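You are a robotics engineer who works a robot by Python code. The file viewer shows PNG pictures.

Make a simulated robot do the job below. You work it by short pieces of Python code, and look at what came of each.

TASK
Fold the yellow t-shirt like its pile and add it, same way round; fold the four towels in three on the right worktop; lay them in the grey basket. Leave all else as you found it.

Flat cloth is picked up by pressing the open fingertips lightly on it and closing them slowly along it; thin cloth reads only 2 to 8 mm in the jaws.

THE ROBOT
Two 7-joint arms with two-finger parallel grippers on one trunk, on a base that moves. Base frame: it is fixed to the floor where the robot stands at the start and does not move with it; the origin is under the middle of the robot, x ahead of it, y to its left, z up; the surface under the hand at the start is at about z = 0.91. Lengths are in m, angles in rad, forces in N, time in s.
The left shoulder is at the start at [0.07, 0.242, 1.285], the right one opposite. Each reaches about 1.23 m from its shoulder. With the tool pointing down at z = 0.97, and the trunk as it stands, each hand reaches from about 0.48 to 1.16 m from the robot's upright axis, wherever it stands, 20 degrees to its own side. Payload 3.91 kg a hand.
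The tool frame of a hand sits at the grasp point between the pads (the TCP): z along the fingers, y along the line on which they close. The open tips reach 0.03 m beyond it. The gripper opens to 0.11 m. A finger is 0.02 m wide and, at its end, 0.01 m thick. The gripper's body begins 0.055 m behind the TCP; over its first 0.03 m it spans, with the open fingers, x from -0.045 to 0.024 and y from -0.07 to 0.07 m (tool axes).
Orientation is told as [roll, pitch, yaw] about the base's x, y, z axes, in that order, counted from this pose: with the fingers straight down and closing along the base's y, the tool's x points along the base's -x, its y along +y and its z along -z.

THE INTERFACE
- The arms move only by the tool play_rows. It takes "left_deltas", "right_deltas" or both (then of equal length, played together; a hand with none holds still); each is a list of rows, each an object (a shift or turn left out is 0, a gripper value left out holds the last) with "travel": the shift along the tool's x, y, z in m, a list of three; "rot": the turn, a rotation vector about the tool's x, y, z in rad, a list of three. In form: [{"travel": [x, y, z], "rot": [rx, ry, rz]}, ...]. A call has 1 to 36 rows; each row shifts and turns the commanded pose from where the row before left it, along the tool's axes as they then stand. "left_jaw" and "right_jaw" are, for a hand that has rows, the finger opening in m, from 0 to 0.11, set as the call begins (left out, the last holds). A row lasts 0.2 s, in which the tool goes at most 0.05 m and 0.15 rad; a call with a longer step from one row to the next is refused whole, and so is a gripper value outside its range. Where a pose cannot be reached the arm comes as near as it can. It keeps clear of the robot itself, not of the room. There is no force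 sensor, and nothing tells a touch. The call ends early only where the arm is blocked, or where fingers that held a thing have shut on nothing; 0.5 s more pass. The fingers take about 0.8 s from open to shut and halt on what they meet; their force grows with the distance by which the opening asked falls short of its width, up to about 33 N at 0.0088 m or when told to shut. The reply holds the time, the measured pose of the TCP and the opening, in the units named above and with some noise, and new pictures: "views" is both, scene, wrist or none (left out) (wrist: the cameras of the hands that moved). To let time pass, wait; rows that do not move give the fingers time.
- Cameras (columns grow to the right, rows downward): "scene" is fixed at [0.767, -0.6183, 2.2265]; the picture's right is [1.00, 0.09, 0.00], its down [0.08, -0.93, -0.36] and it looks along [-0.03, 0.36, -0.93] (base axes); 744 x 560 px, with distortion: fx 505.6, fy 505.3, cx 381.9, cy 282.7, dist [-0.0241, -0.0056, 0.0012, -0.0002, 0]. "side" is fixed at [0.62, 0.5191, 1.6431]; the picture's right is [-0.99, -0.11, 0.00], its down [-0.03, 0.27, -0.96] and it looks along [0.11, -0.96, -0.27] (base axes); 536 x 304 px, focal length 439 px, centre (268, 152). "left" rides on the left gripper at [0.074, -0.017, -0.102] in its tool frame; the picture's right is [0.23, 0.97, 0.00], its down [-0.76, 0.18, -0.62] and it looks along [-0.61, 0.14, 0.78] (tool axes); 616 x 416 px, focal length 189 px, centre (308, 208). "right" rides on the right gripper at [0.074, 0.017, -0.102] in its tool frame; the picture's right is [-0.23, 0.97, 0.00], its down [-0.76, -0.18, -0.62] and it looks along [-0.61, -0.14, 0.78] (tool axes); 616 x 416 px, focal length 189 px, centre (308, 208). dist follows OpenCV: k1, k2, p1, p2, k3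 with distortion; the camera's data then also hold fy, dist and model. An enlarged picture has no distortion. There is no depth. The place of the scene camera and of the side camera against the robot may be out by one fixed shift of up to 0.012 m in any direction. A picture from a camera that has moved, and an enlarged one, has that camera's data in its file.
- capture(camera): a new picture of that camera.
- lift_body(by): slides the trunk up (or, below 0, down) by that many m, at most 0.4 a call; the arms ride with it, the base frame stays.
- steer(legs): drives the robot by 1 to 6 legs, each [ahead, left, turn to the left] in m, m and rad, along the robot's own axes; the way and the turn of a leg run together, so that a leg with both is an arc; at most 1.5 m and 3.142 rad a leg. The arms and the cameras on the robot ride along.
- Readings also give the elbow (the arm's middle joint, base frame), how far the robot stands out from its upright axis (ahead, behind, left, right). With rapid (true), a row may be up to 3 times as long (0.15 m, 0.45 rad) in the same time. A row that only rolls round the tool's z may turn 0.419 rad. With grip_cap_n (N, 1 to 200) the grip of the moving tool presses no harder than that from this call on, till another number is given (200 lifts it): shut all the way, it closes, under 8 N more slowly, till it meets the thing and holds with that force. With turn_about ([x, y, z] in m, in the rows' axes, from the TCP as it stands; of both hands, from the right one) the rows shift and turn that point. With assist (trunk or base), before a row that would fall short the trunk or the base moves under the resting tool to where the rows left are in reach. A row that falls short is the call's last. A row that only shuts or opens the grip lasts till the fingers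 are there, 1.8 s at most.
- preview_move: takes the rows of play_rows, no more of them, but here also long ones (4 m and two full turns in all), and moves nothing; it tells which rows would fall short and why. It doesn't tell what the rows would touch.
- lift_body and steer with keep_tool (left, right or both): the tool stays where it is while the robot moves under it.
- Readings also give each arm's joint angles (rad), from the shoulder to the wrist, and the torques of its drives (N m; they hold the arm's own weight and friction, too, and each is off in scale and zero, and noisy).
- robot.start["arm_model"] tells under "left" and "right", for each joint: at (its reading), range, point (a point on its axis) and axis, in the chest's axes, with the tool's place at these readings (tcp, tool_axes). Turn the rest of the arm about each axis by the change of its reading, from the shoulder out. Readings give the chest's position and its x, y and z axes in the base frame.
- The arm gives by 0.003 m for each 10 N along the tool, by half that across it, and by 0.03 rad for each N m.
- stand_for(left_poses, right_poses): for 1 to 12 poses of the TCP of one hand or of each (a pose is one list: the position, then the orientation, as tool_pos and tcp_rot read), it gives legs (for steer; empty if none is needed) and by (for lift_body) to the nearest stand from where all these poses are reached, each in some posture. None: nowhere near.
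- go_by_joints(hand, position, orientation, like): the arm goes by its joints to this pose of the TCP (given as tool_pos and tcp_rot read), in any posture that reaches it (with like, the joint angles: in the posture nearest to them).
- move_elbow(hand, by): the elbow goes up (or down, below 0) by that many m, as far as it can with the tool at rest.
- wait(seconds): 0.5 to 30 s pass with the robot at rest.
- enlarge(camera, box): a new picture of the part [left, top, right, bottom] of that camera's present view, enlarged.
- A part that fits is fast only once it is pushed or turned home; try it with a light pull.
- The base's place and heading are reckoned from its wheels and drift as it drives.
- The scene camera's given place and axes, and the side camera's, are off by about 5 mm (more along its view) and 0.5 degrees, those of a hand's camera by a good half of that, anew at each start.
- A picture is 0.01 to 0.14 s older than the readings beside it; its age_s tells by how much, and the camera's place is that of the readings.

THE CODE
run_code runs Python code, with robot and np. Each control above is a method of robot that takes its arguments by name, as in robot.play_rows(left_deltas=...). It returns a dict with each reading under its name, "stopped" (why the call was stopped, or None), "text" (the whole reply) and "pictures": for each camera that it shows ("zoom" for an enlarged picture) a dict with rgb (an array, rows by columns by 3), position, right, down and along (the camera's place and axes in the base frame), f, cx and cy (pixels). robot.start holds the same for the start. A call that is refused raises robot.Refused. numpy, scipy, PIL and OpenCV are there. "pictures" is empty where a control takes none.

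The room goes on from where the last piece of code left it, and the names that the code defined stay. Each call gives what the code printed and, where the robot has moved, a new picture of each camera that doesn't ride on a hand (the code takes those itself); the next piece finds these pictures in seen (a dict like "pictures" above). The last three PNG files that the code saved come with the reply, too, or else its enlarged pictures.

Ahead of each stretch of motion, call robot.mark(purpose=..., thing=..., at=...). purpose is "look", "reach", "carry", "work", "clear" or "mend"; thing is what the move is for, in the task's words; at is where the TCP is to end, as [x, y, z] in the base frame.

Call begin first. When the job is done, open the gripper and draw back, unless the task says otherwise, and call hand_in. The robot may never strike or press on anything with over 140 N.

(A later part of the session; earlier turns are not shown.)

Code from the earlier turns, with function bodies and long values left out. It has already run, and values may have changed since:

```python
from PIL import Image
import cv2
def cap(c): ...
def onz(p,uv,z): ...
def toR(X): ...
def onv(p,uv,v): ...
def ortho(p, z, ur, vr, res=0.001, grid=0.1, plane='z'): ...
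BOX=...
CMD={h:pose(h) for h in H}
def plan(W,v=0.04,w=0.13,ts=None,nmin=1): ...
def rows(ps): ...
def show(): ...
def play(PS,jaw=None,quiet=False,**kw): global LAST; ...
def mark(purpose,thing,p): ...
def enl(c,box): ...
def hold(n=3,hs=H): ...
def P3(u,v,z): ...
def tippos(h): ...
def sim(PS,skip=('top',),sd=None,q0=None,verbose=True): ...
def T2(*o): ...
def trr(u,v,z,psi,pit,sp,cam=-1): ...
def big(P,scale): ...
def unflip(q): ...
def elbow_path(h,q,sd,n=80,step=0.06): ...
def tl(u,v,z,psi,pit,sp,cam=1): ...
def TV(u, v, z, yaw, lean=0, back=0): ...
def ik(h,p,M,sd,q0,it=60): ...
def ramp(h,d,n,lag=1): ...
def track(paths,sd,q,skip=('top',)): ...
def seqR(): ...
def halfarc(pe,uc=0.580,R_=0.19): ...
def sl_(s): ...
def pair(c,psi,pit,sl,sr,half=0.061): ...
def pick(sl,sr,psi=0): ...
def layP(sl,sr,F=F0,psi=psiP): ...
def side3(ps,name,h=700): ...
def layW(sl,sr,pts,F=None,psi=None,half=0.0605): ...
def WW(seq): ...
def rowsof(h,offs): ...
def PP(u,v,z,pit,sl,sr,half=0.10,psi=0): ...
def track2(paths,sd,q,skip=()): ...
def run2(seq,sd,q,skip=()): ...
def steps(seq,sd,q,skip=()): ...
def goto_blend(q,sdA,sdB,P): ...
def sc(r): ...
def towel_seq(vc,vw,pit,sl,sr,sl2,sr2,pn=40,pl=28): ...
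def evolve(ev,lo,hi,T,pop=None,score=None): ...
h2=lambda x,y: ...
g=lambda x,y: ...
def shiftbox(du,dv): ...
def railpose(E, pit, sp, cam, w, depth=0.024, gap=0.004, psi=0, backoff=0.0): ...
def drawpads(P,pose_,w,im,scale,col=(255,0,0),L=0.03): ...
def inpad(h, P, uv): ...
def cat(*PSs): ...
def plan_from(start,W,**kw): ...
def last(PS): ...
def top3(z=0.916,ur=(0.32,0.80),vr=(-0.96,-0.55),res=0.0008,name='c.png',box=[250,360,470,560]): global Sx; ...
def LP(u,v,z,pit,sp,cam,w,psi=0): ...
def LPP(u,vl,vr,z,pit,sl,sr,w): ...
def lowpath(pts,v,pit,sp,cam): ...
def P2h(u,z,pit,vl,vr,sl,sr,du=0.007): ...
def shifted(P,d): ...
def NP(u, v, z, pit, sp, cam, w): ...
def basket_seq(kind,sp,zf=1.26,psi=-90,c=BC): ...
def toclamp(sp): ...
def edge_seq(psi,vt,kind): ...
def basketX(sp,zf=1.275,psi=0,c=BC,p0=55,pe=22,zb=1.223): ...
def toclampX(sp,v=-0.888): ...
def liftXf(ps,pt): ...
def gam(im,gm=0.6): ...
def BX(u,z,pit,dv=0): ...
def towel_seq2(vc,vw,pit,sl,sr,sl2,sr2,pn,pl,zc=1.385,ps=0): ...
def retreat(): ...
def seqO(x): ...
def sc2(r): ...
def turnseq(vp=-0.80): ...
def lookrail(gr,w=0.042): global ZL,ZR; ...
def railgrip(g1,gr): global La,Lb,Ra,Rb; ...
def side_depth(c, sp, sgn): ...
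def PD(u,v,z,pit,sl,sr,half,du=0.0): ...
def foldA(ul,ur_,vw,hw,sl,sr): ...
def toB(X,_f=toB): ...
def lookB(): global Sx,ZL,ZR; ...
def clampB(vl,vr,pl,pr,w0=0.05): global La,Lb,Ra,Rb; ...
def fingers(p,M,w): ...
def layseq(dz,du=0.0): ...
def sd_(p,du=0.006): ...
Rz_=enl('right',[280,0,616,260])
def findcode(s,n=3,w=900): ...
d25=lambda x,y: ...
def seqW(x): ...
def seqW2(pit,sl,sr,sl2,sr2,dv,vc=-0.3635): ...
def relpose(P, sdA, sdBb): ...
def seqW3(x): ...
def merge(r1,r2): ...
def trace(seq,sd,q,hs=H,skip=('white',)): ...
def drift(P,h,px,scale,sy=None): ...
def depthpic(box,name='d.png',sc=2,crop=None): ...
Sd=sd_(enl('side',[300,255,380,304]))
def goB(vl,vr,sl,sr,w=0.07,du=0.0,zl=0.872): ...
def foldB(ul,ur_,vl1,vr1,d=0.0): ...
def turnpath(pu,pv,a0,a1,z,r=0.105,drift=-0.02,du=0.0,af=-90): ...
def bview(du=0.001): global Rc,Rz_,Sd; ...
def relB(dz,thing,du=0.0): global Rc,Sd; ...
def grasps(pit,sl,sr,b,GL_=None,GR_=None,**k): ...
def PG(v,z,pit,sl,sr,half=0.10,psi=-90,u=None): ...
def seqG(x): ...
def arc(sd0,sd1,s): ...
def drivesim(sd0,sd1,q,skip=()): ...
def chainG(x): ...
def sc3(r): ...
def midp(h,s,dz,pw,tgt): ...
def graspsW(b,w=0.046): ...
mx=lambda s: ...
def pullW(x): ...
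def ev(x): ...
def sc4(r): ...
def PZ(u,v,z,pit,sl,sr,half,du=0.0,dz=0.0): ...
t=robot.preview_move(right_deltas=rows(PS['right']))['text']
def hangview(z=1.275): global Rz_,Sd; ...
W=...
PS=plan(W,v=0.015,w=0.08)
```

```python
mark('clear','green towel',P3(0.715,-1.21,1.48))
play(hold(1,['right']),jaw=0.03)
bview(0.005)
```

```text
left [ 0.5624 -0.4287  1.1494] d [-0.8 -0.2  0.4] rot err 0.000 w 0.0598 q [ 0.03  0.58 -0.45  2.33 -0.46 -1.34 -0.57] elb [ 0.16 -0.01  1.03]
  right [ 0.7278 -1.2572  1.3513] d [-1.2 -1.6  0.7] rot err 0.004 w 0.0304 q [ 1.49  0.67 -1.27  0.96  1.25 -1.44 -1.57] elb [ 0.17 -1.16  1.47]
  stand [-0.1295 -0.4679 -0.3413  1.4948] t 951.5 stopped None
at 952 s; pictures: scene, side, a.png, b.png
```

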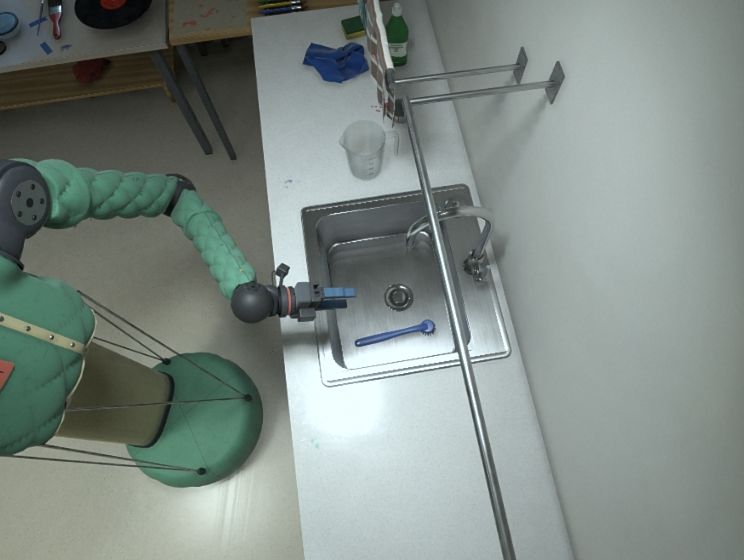

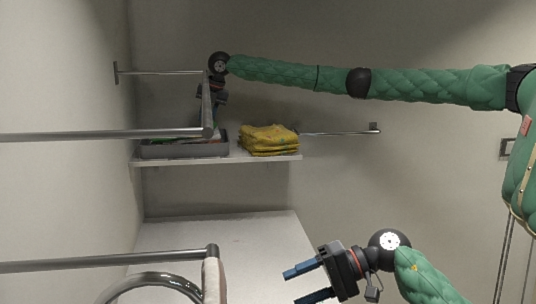

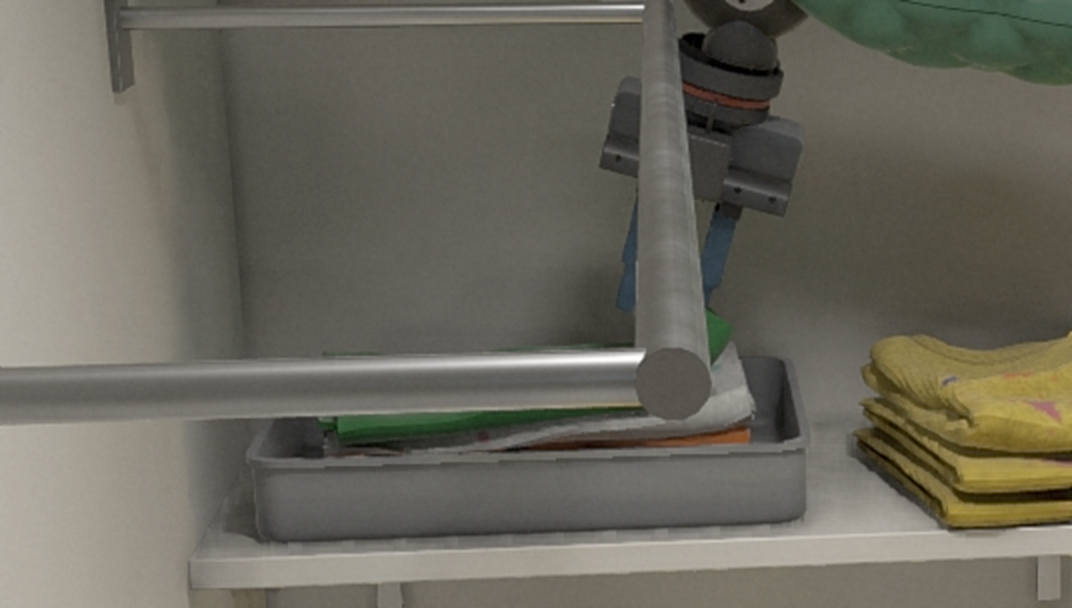

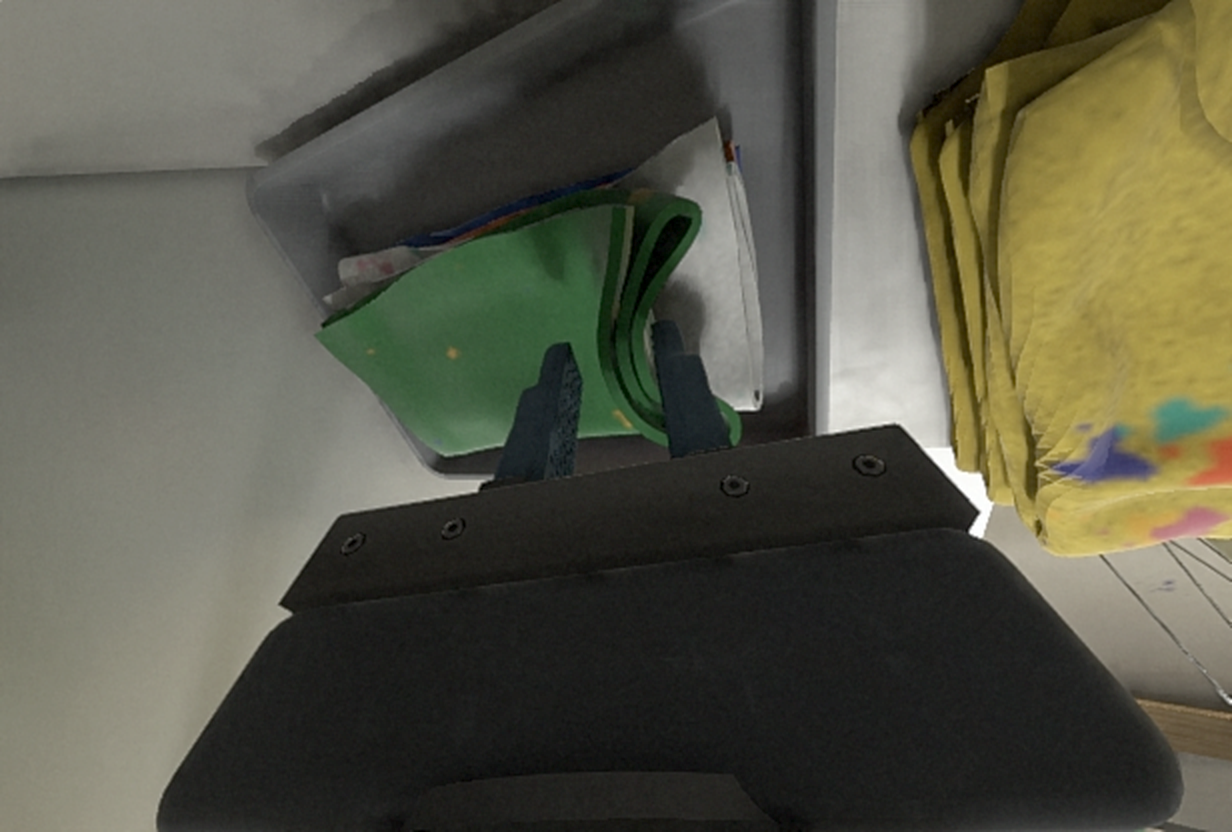

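```python
show()
```

```text
  left [ 0.5624 -0.4287  1.1494] d [-0.8 -0.2  0.4] rot err 0.000 w 0.0598 q [ 0.03  0.58 -0.45  2.33 -0.46 -1.34 -0.57] elb [ 0.16 -0.01  1.03]
  right [ 0.7278 -1.2572  1.3513] d [-1.2 -1.6  0.7] rot err 0.004 w 0.0304 q [ 1.49  0.67 -1.27  0.96  1.25 -1.44 -1.57] elb [ 0.17 -1.16  1.47]
  stand [-0.1295 -0.4679 -0.3413  1.4948] t 951.5 stopped None
at 952 s; pictures: none, as the robot has not moved
```

```python
bview()
```

```text
at 952 s; pictures: a.png, b.png
```

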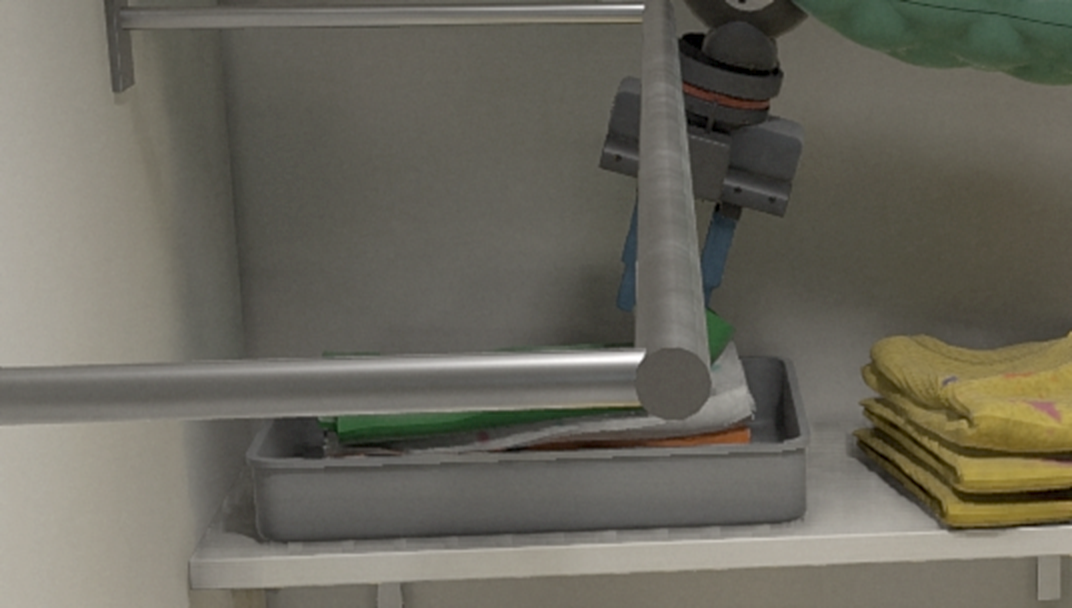

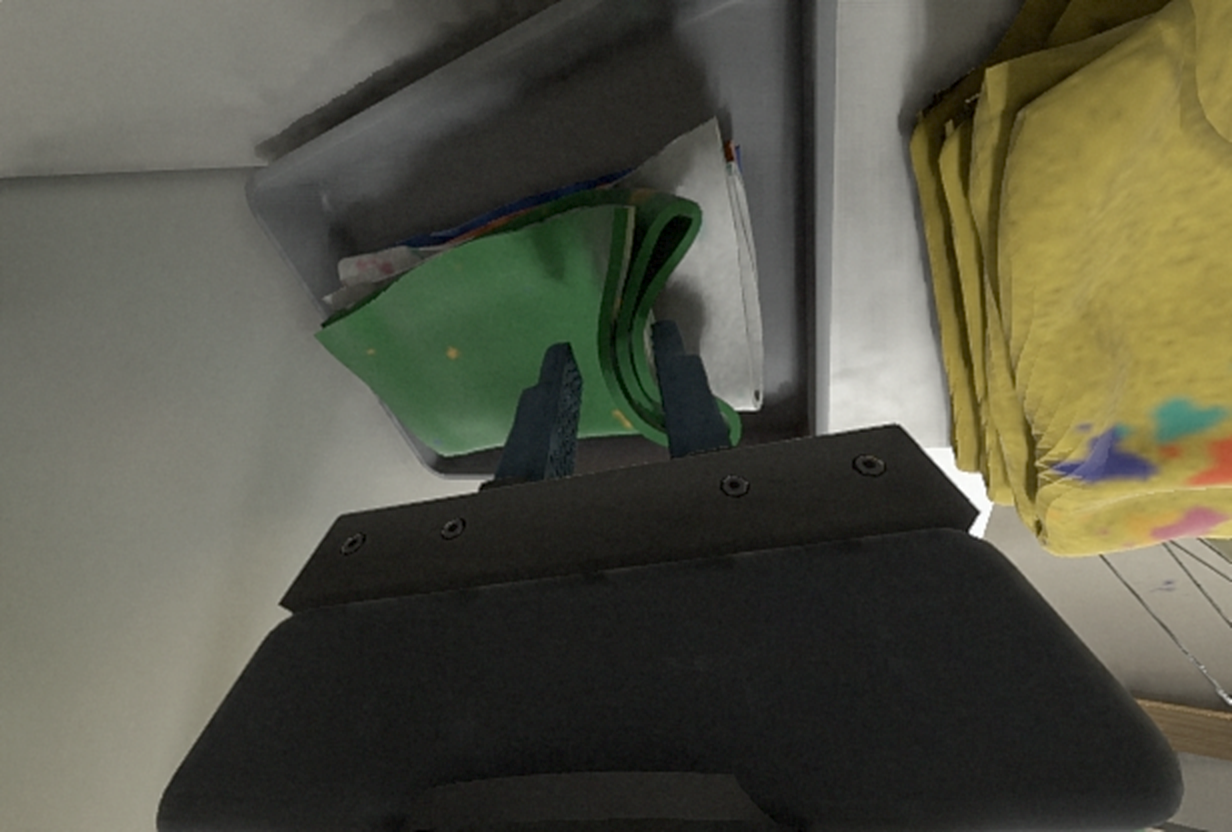

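```python
st=CMD['right']
P0={'right':[st]+[shifted(st,o) for o in ((0,0,0),(-0.002,0,-0.001),(-0.004,0,0.0),(-0.005,0,0.003))]}
sim(P0)
mark('clear','green towel',P0['right'][-1][0])
play(P0,jaw=0.10)
bview()
```

```text
sim right n 4 err 0.000 [ 1.49  0.67 -1.27  0.97  1.26 -1.44 -1.57] elb [ 0.18 -1.16  1.47] (0.56, 'q6', 4) [('wallR', (0.028, 4)), ('pile', (0.079, 2)), ('rail', (0.106, 4))]
 arms 0.345
  left [ 0.5624 -0.4286  1.1493] d [-0.8 -0.1  0.3] rot err 0.000 w 0.0598 q [ 0.03  0.58 -0.45  2.33 -0.46 -1.34 -0.57] elb [ 0.16 -0.01  1.03]
  right [ 0.7228 -1.2567  1.3548] d [-1.2 -1.2  1.2] rot err 0.003 w 0.0998 q [ 1.49  0.68 -1.27  0.98  1.25 -1.45 -1.56] elb [ 0.17 -1.16  1.47]
  stand [-0.1295 -0.4679 -0.3413  1.4948] t 953.4 stopped None
at 953 s; pictures: scene, side, a.png, b.png
```

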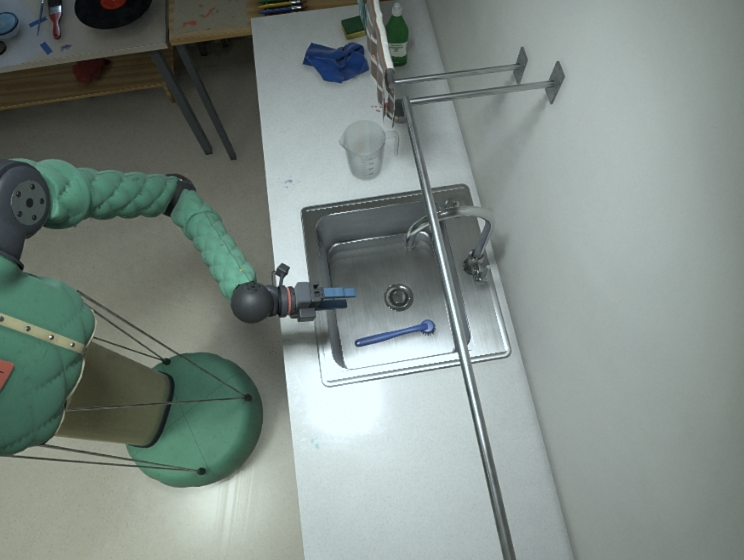

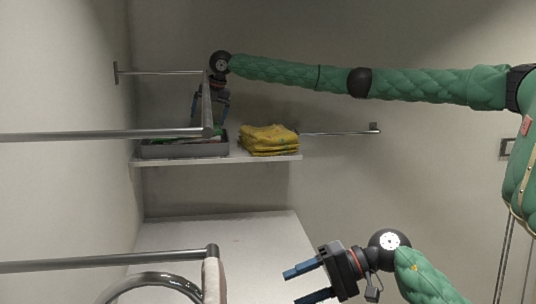

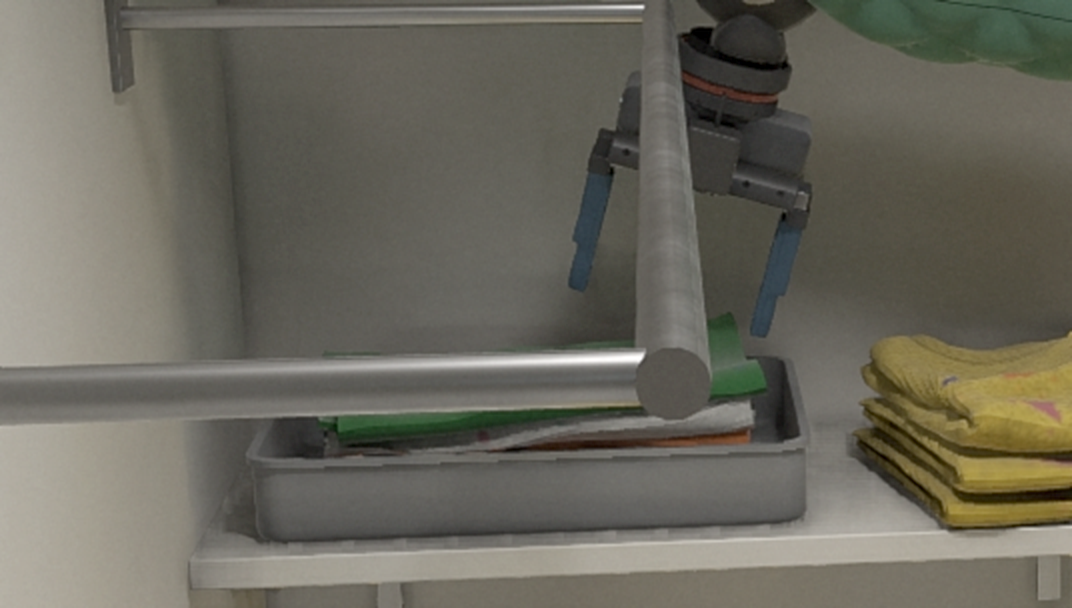

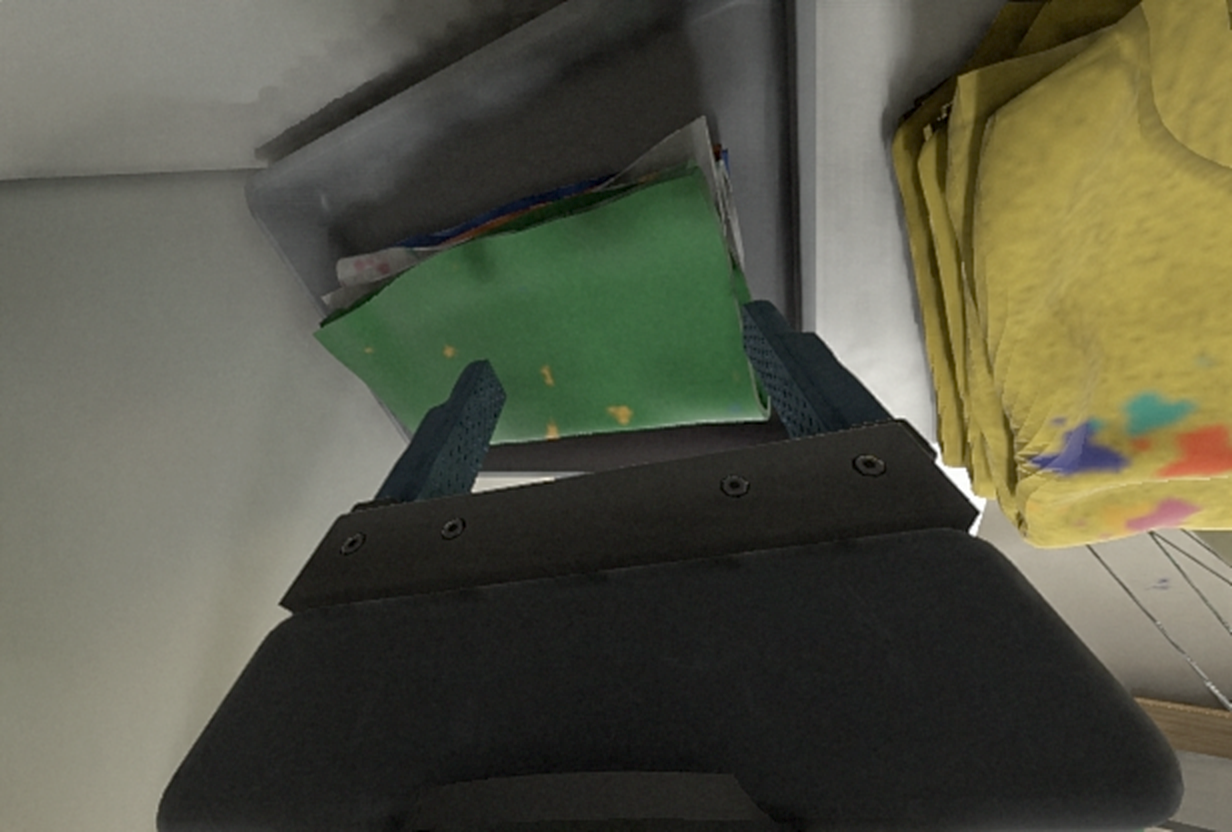

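```python
Z=enl('right',[140,30,420,250]); Image.fromarray(gam(big(Z,1) )).save('a.png')
Z2=enl('side',[155,112,225,150]); Image.fromarray(gam(big(Z2,2))).save('b.png')
print(Z['rgb'].shape,Z2['rgb'].shape)
```

```text
(416, 616, 3) (304, 536, 3)
at 953 s; pictures: a.png, b.png
```

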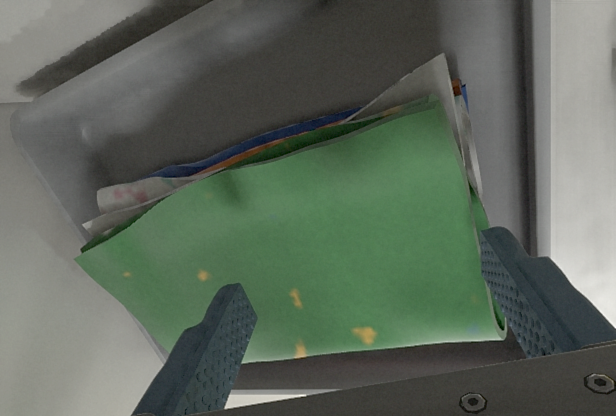

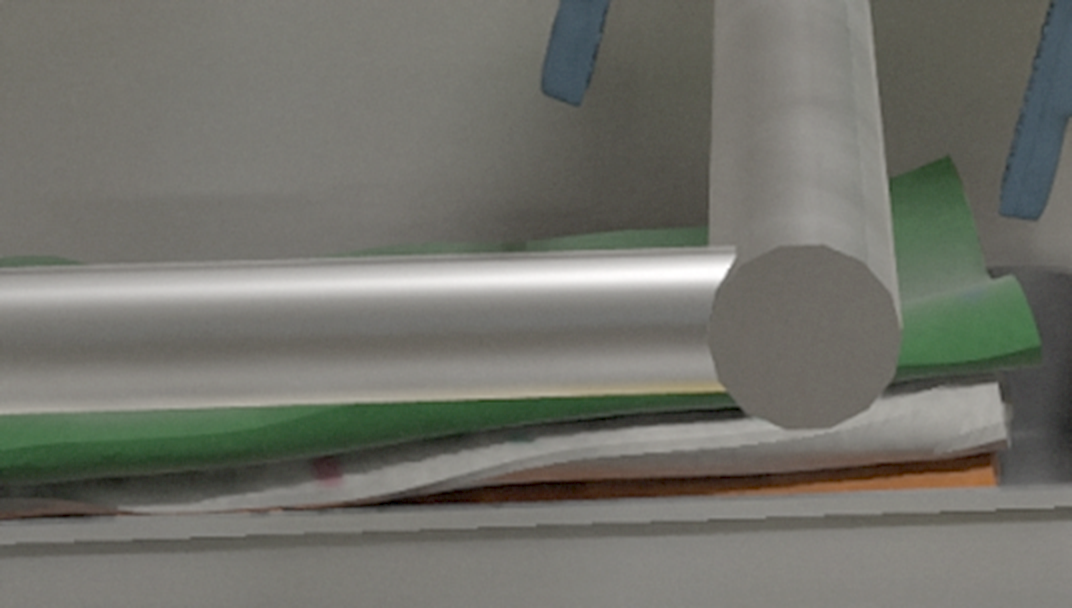

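```python
Zs=sd_(Z2,0.001)
for nm,a,b in (('near right top',(950/2,157/2),(440,97)),('near left',(1040/2,350/2),(505,338))):
    try: print(nm,T2(Zs,a,Z,b))
    except Exception as e: print(e)
Rc=cap('right')
ur=(0.62,1.02);vr=(-1.42,-1.08)
Image.fromarray(gam(np.hstack([ortho(Rc,1.27,ur,vr,0.00065,0.05),ortho(Rc,1.295,ur,vr,0.00065,0.05)]))).save('a.png')
```

```text
too many values to unpack (expected 2)
too many values to unpack (expected 2)
at 953 s; pictures: a.png
```

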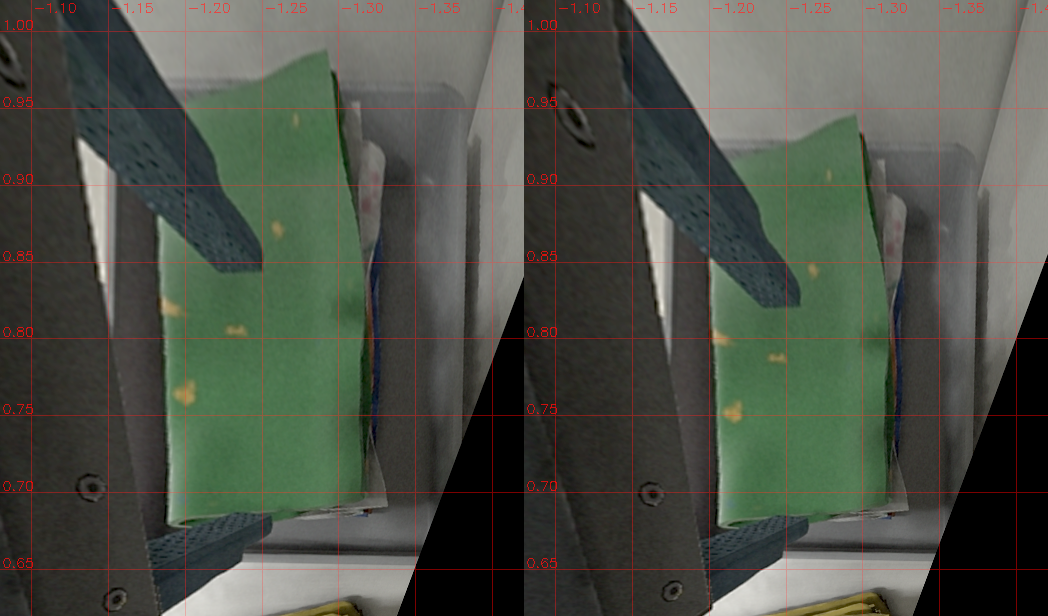

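```python
for nm,a,b in (('near right top',(950/2,157/2),(440,97)),('near left',(1030/2,320/2),(505,338))):
    try: print(nm,T2((Zs,a),(Z,b)))
    except Exception as e: print(e)
Z3=sd_(enl('side',[135,112,205,150]),0.001); Image.fromarray(gam(big(Z3,2))).save('b.png')
```

```text
near right top (array([ 0.695, -1.317,  1.304]), array([0.0037, 0.0037]))
near left (array([ 0.681, -1.203,  1.288]), array([0.0025, 0.0025]))
at 953 s; pictures: b.png
```

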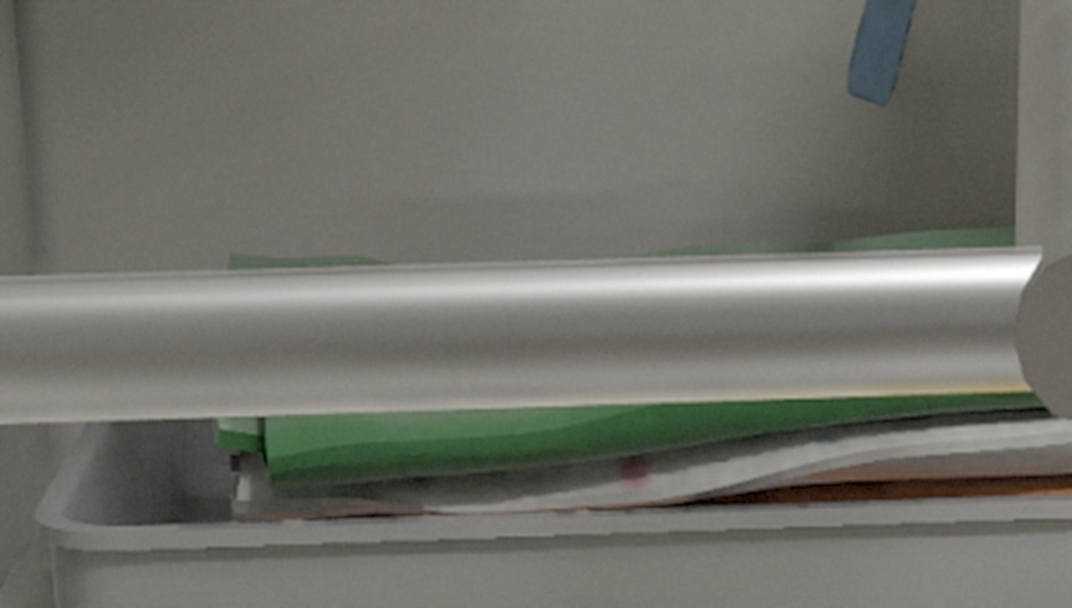

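```python
st=CMD['right']
W=[shifted(st,(-0.002,0.002,0.03)),BX(0.722,1.41,25,0.02),BX(0.69,1.445,38,0.06),trr(0.61,-1.10,1.44,-6,50,4),trr(0.545,-0.88,1.35,-12,70,-3)]
PS=plan({'right':W},v=0.04,w=0.12)
q=sim(PS)
for i,p in enumerate(PS['right']):
    print(i,p[0].round(3),(p[0]+0.03*p[1][:,2]).round(3))
print(BOX)
```

```text
sim right n 17 err 0.000 [ 1.1   0.96 -1.19  2.29  0.24 -1.18 -0.32] elb [ 0.02 -1.22  1.35] (0.22, 'q4', 17) [('wallR', (0.028, 0)), ('grail', (0.052, 17)), ('rail', (0.067, 5))]
 arms 0.345
0 [ 0.724 -1.256  1.354] [ 0.732 -1.26   1.325]
1 [ 0.723 -1.255  1.371] [ 0.731 -1.259  1.343]
2 [ 0.72  -1.249  1.399] [ 0.729 -1.254  1.371]
3 [ 0.713 -1.232  1.43 ] [ 0.724 -1.236  1.402]
4 [ 0.699 -1.212  1.452] [ 0.714 -1.217  1.426]
5 [ 0.678 -1.19   1.467] [ 0.696 -1.195  1.443]
6 [ 0.655 -1.167  1.468] [ 0.674 -1.172  1.445]
7 [ 0.629 -1.143  1.466] [ 0.649 -1.148  1.444]
8 [ 0.603 -1.118  1.463] [ 0.625 -1.122  1.442]
9 [ 0.585 -1.091  1.459] [ 0.608 -1.096  1.44 ]
10 [ 0.571 -1.064  1.453] [ 0.595 -1.069  1.435]
11 [ 0.557 -1.036  1.444] [ 0.582 -1.04   1.427]
12 [ 0.545 -1.007  1.432] [ 0.57  -1.011  1.416]
13 [ 0.534 -0.977  1.418] [ 0.56  -0.981  1.403]
14 [ 0.526 -0.946  1.402] [ 0.552 -0.95   1.388]
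15 [ 0.52  -0.914  1.383] [ 0.547 -0.918  1.372]
16 [ 0.517 -0.889  1.369] [ 0.545 -0.893  1.358]
17 [ 0.517 -0.876  1.36 ] [ 0.545 -0.88   1.35 ]
{'top': (array([ 0.388, -1.374,  0.   ]), array([1.006, 0.756, 0.912])), 'shelf': (array([ 0.4113, -1.3742,  1.195 ]), array([ 1.0063, -1.1242,  1.22  ])), 'wallB': (array([ 1.0043, -2.0242,  0.    ]), array([1.5063, 1.9758, 3.    ])), 'wallR': (array([-1.9937, -2.0242,  0.    ]), array([ 2.0063, -1.3742,  3.    ])), 'rail': (array([ 0.7263, -1.0842,  1.505 ]), array([ 0.7523, -0.2142,  1.535 ])), 'brk': (array([ 0.7363, -1.0592,  1.51  ]), array([ 1.0063, -1.0392,  1.53  ])), 'brkL': (array([ 0.7363, -0.2442,  1.51  ]), array([ 1.0063, -0.2242,  1.53  ])), 'grail': (array([ 0.038, -1.374,  1.238]), array([ 0.403, -1.302,  1.275])), 'rail2': (array([ 0.7063, -0.1042,  1.2   ]), array([0.7663, 0.6758, 1.435 ])), 'basket': (array([ 0.6583, -1.3682,  1.22  ]), array([ 0.9723, -1.1402,  1.272 ])), 'pile': (array([ 0.4223, -1.3402,  1.22  ]), array([ 0.6373, -1.1152,  1.305 ])), 'tap': (array([ 0.7293, -0.3382,  0.91  ]), array([ 0.9763, -0.2882,  1.2   ])), 'jug': (array([ 0.5063, -0.0442,  0.91  ]), array([0.7463, 0.1358, 1.08  ])), 'tap2': (array([ 0.7643, -0.3382,  1.2   ]), array([ 0.9243, -0.2882,  1.268 ]))}
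at 953 s; pictures: none, as the robot has not moved
```

```python
W=[shifted(st,(-0.002,0.002,0.03)),BX(0.722,1.41,25,0.02),BX(0.69,1.44,38,0.06),trr(0.62,-1.10,1.43,-6,50,4),trr(0.59,-0.92,1.37,-10,62,-1)]
PS=plan({'right':W},v=0.04,w=0.12)
q=sim(PS)
import io,contextlib
buf=io.StringIO()
with contextlib.redirect_stdout(buf): sim(PS)
print(PS['right'][-1][0])
```

```text
sim right n 15 err 0.000 [ 1.21  0.94 -1.18  2.16  0.52 -1.16 -0.47] elb [ 0.04 -1.22  1.38] (0.36, 'q4', 15) [('wallR', (0.028, 0)), ('rail', (0.066, 5)), ('grail', (0.073, 15))]
 arms 0.345
[ 0.5638 -0.9159  1.3841]
at 953 s; pictures: none, as the robot has not moved
```

```python
mark('clear','green towel',PS['right'][-1][0])
play(PS)
Rc=cap('right'); Sd=sd_(enl('side',[125,90,315,180]),0.001)
Image.fromarray(gam(big(Sd,2.5))).save('a.png'); Image.fromarray(gam(big(Rc,2))).save('b.png')
```

```text
left [ 0.5626 -0.4284  1.1492] d [-0.6  0.1  0.2] rot err 0.000 w 0.0598 q [ 0.04  0.58 -0.45  2.33 -0.46 -1.34 -0.58] elb [ 0.16 -0.01  1.03]
  right [ 0.5631 -0.9168  1.3843] d [-0.7 -0.9  0.2] rot err 0.005 w 0.0998 q [ 1.23  0.94 -1.2   2.15  0.52 -1.16 -0.46] elb [ 0.03 -1.22  1.39]
  stand [-0.1295 -0.4679 -0.3413  1.4943] t 957.4 stopped None
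at 957 s; pictures: scene, side, a.png, b.png
```

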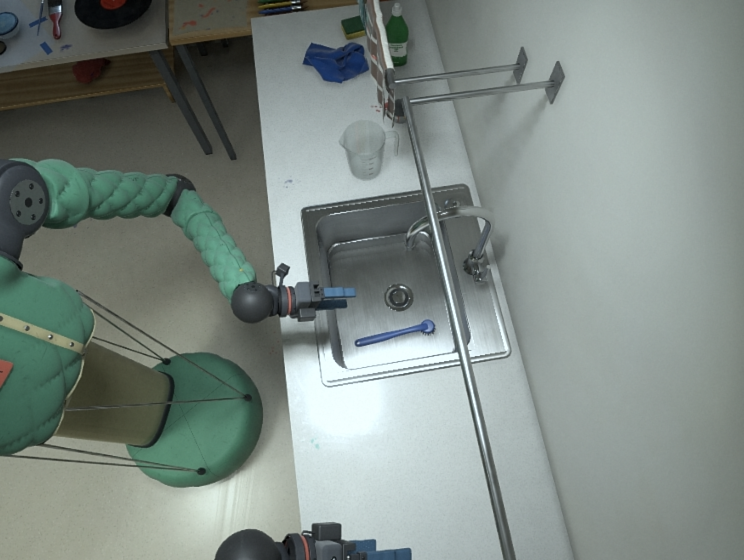

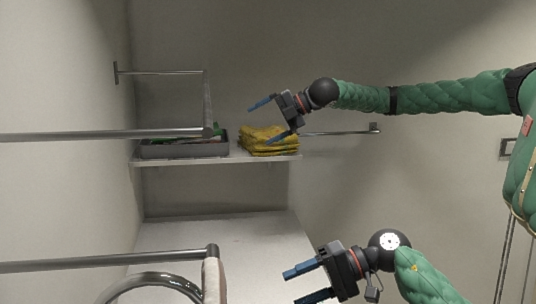

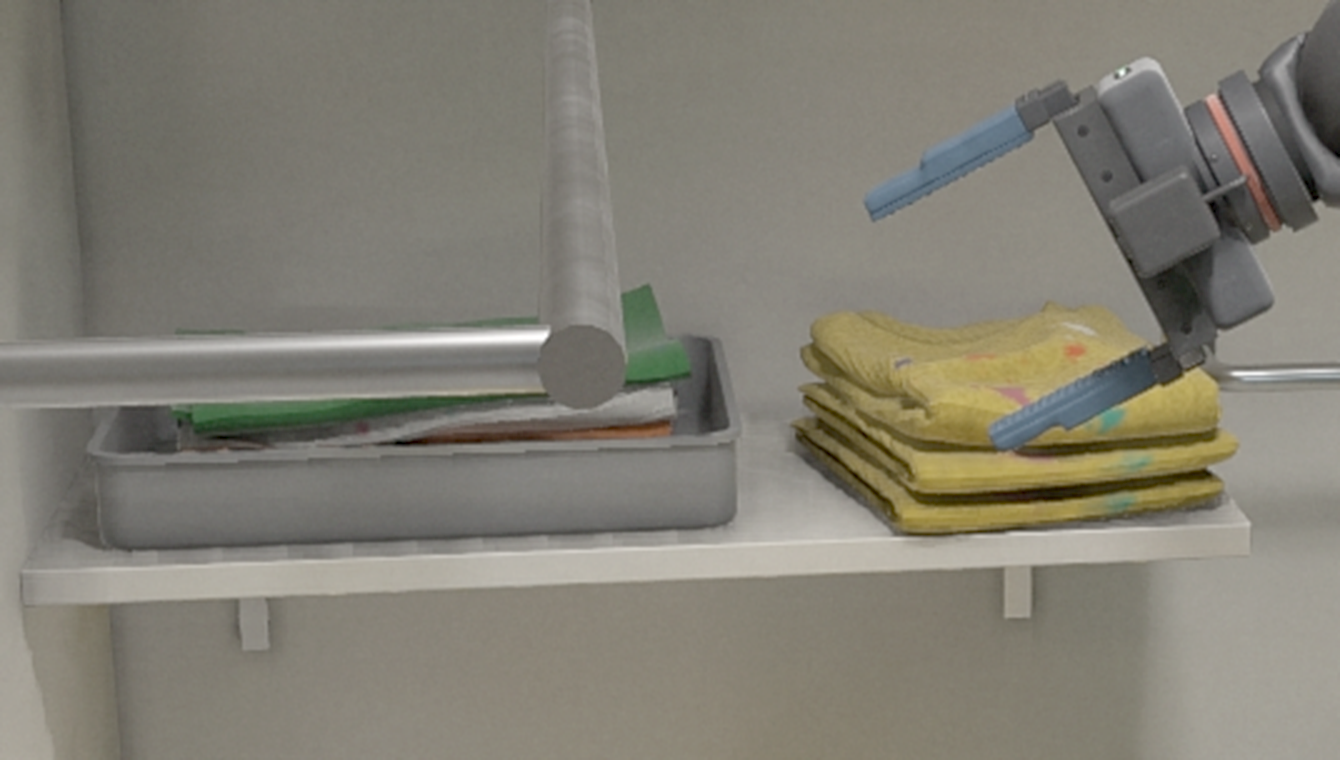

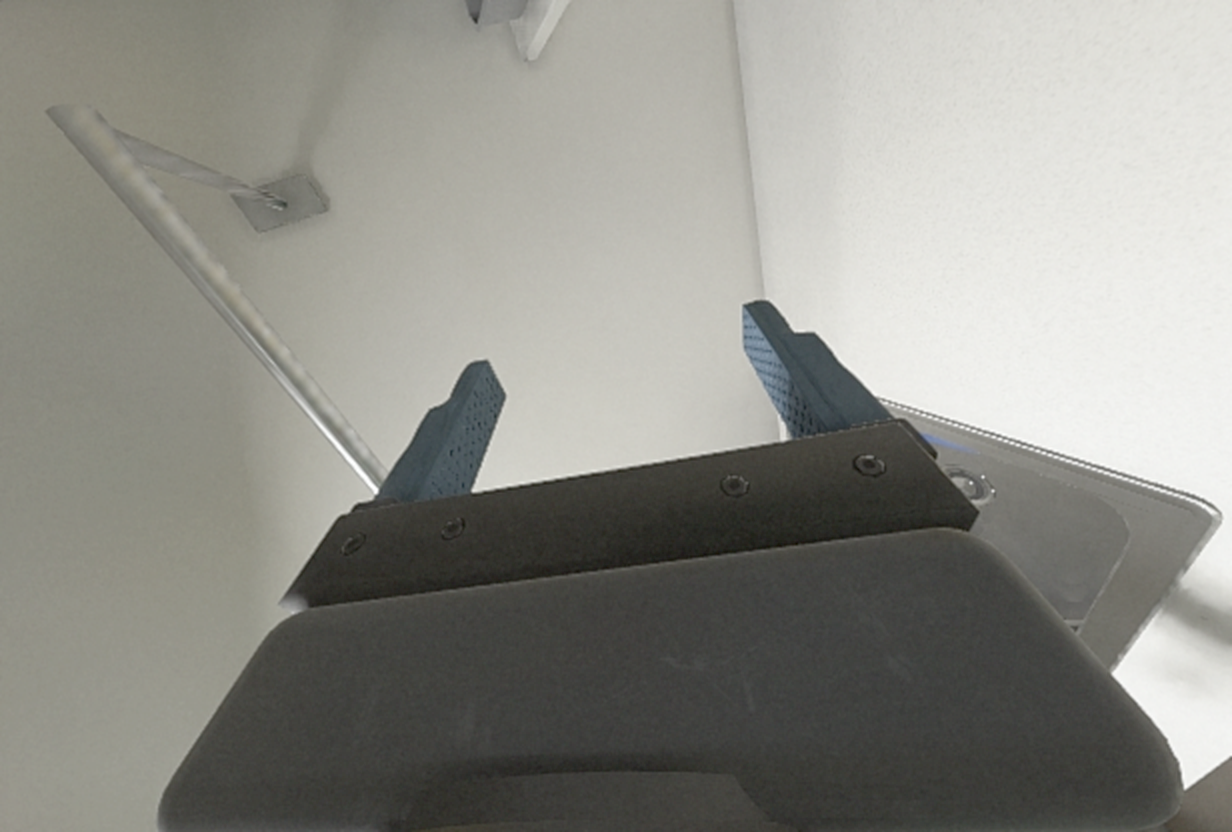

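```python
s0=robot.start['pictures']
a=np.hstack([s0['scene']['rgb'],cap('scene')['rgb']])
b=np.hstack([s0['side']['rgb'],cap('side')['rgb']])
Image.fromarray(a).save('a.png'); Image.fromarray(gam(cv2.resize(b,None,fx=1.4,fy=1.4,interpolation=cv2.INTER_CUBIC))).save('b.png')
c0=s0['side']['rgb'][105:175,125:315]; c1=cap('side')['rgb'][105:175,125:315]
Image.fromarray(gam(cv2.resize(np.vstack([c0,c1]),None,fx=7,fy=7,interpolation=cv2.INTER_CUBIC))).save('c.png')
```

```text
at 957 s; pictures: a.png, b.png, c.png
```

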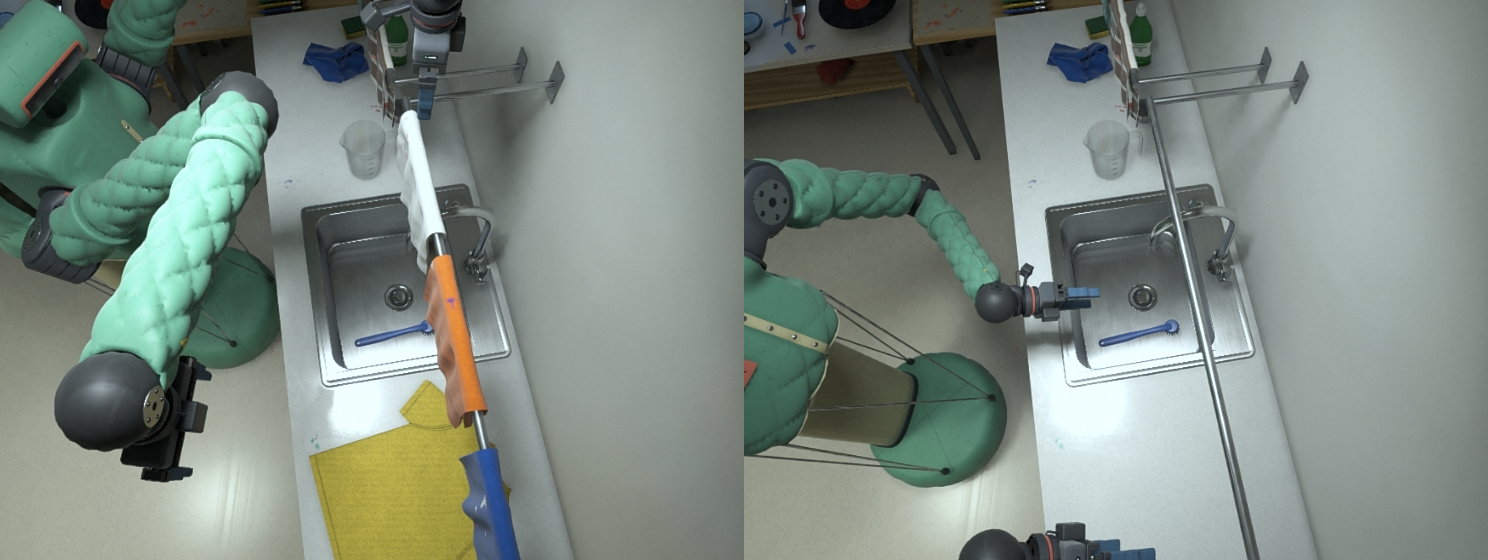

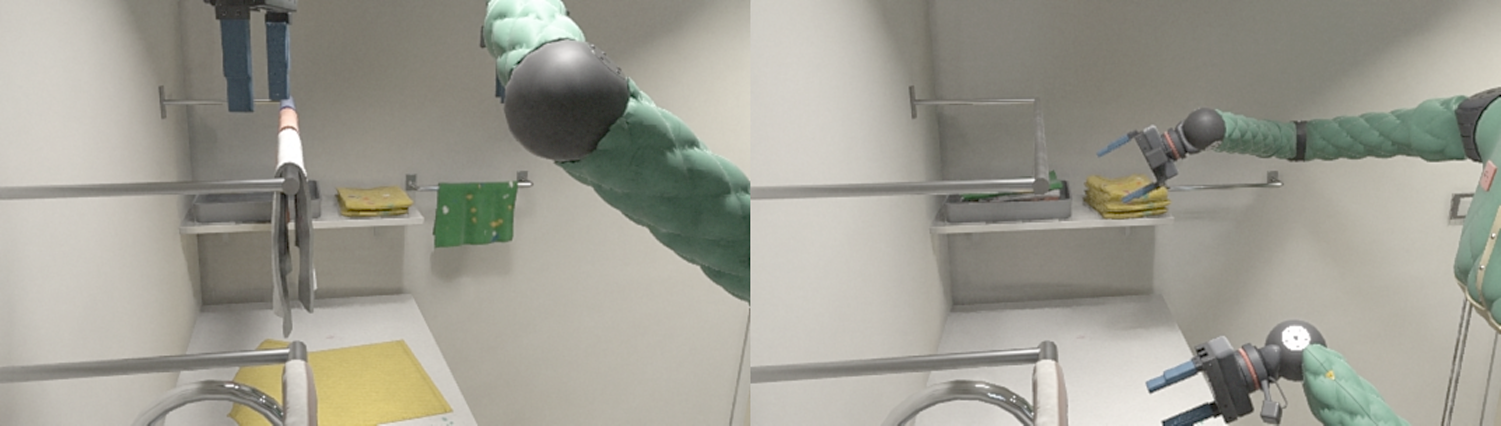

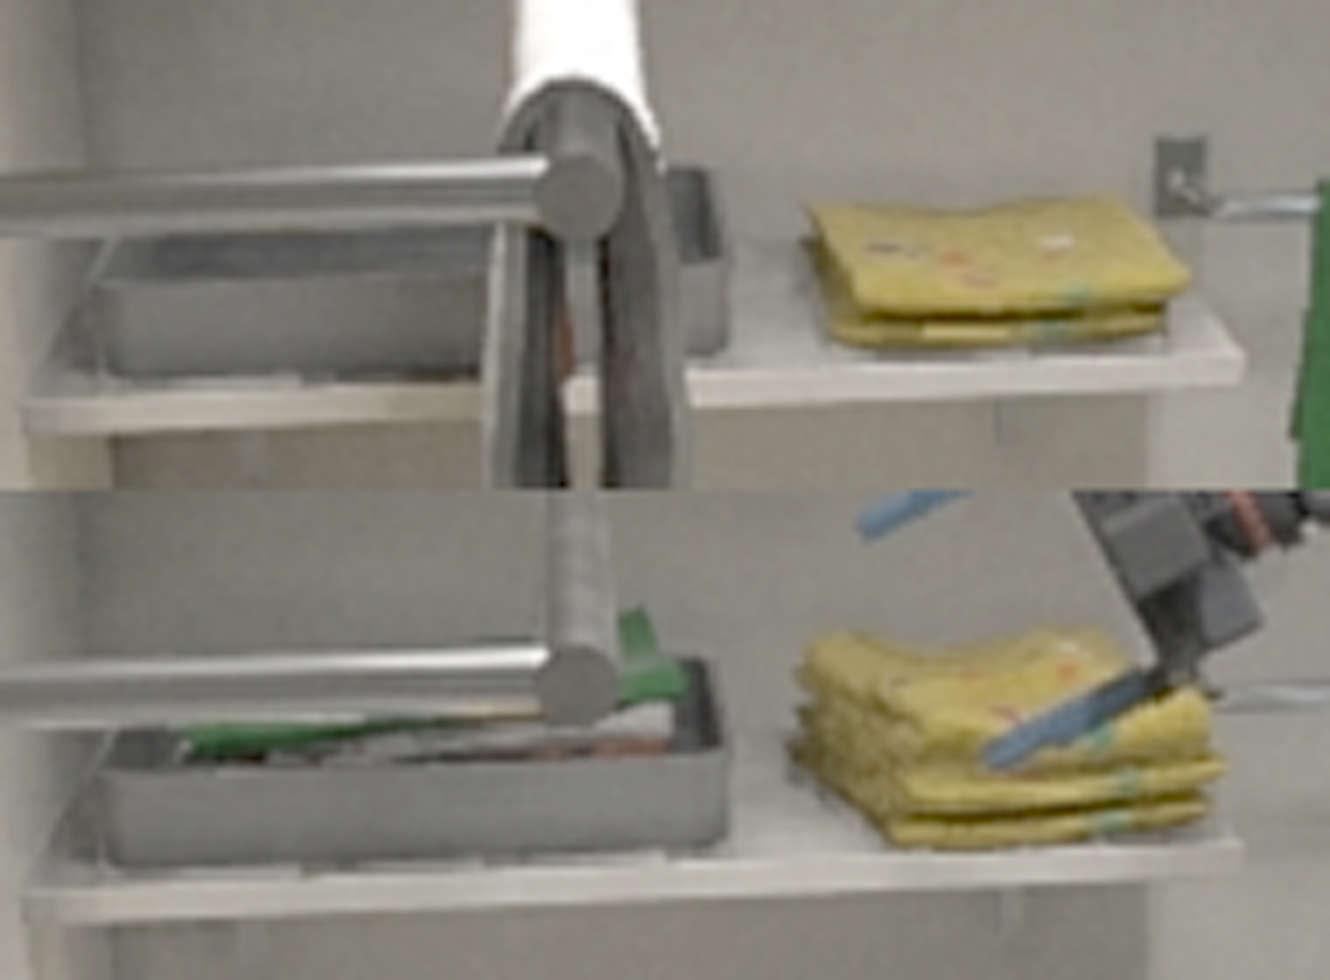

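Request:
hand_in()

```text
Handed in.
```

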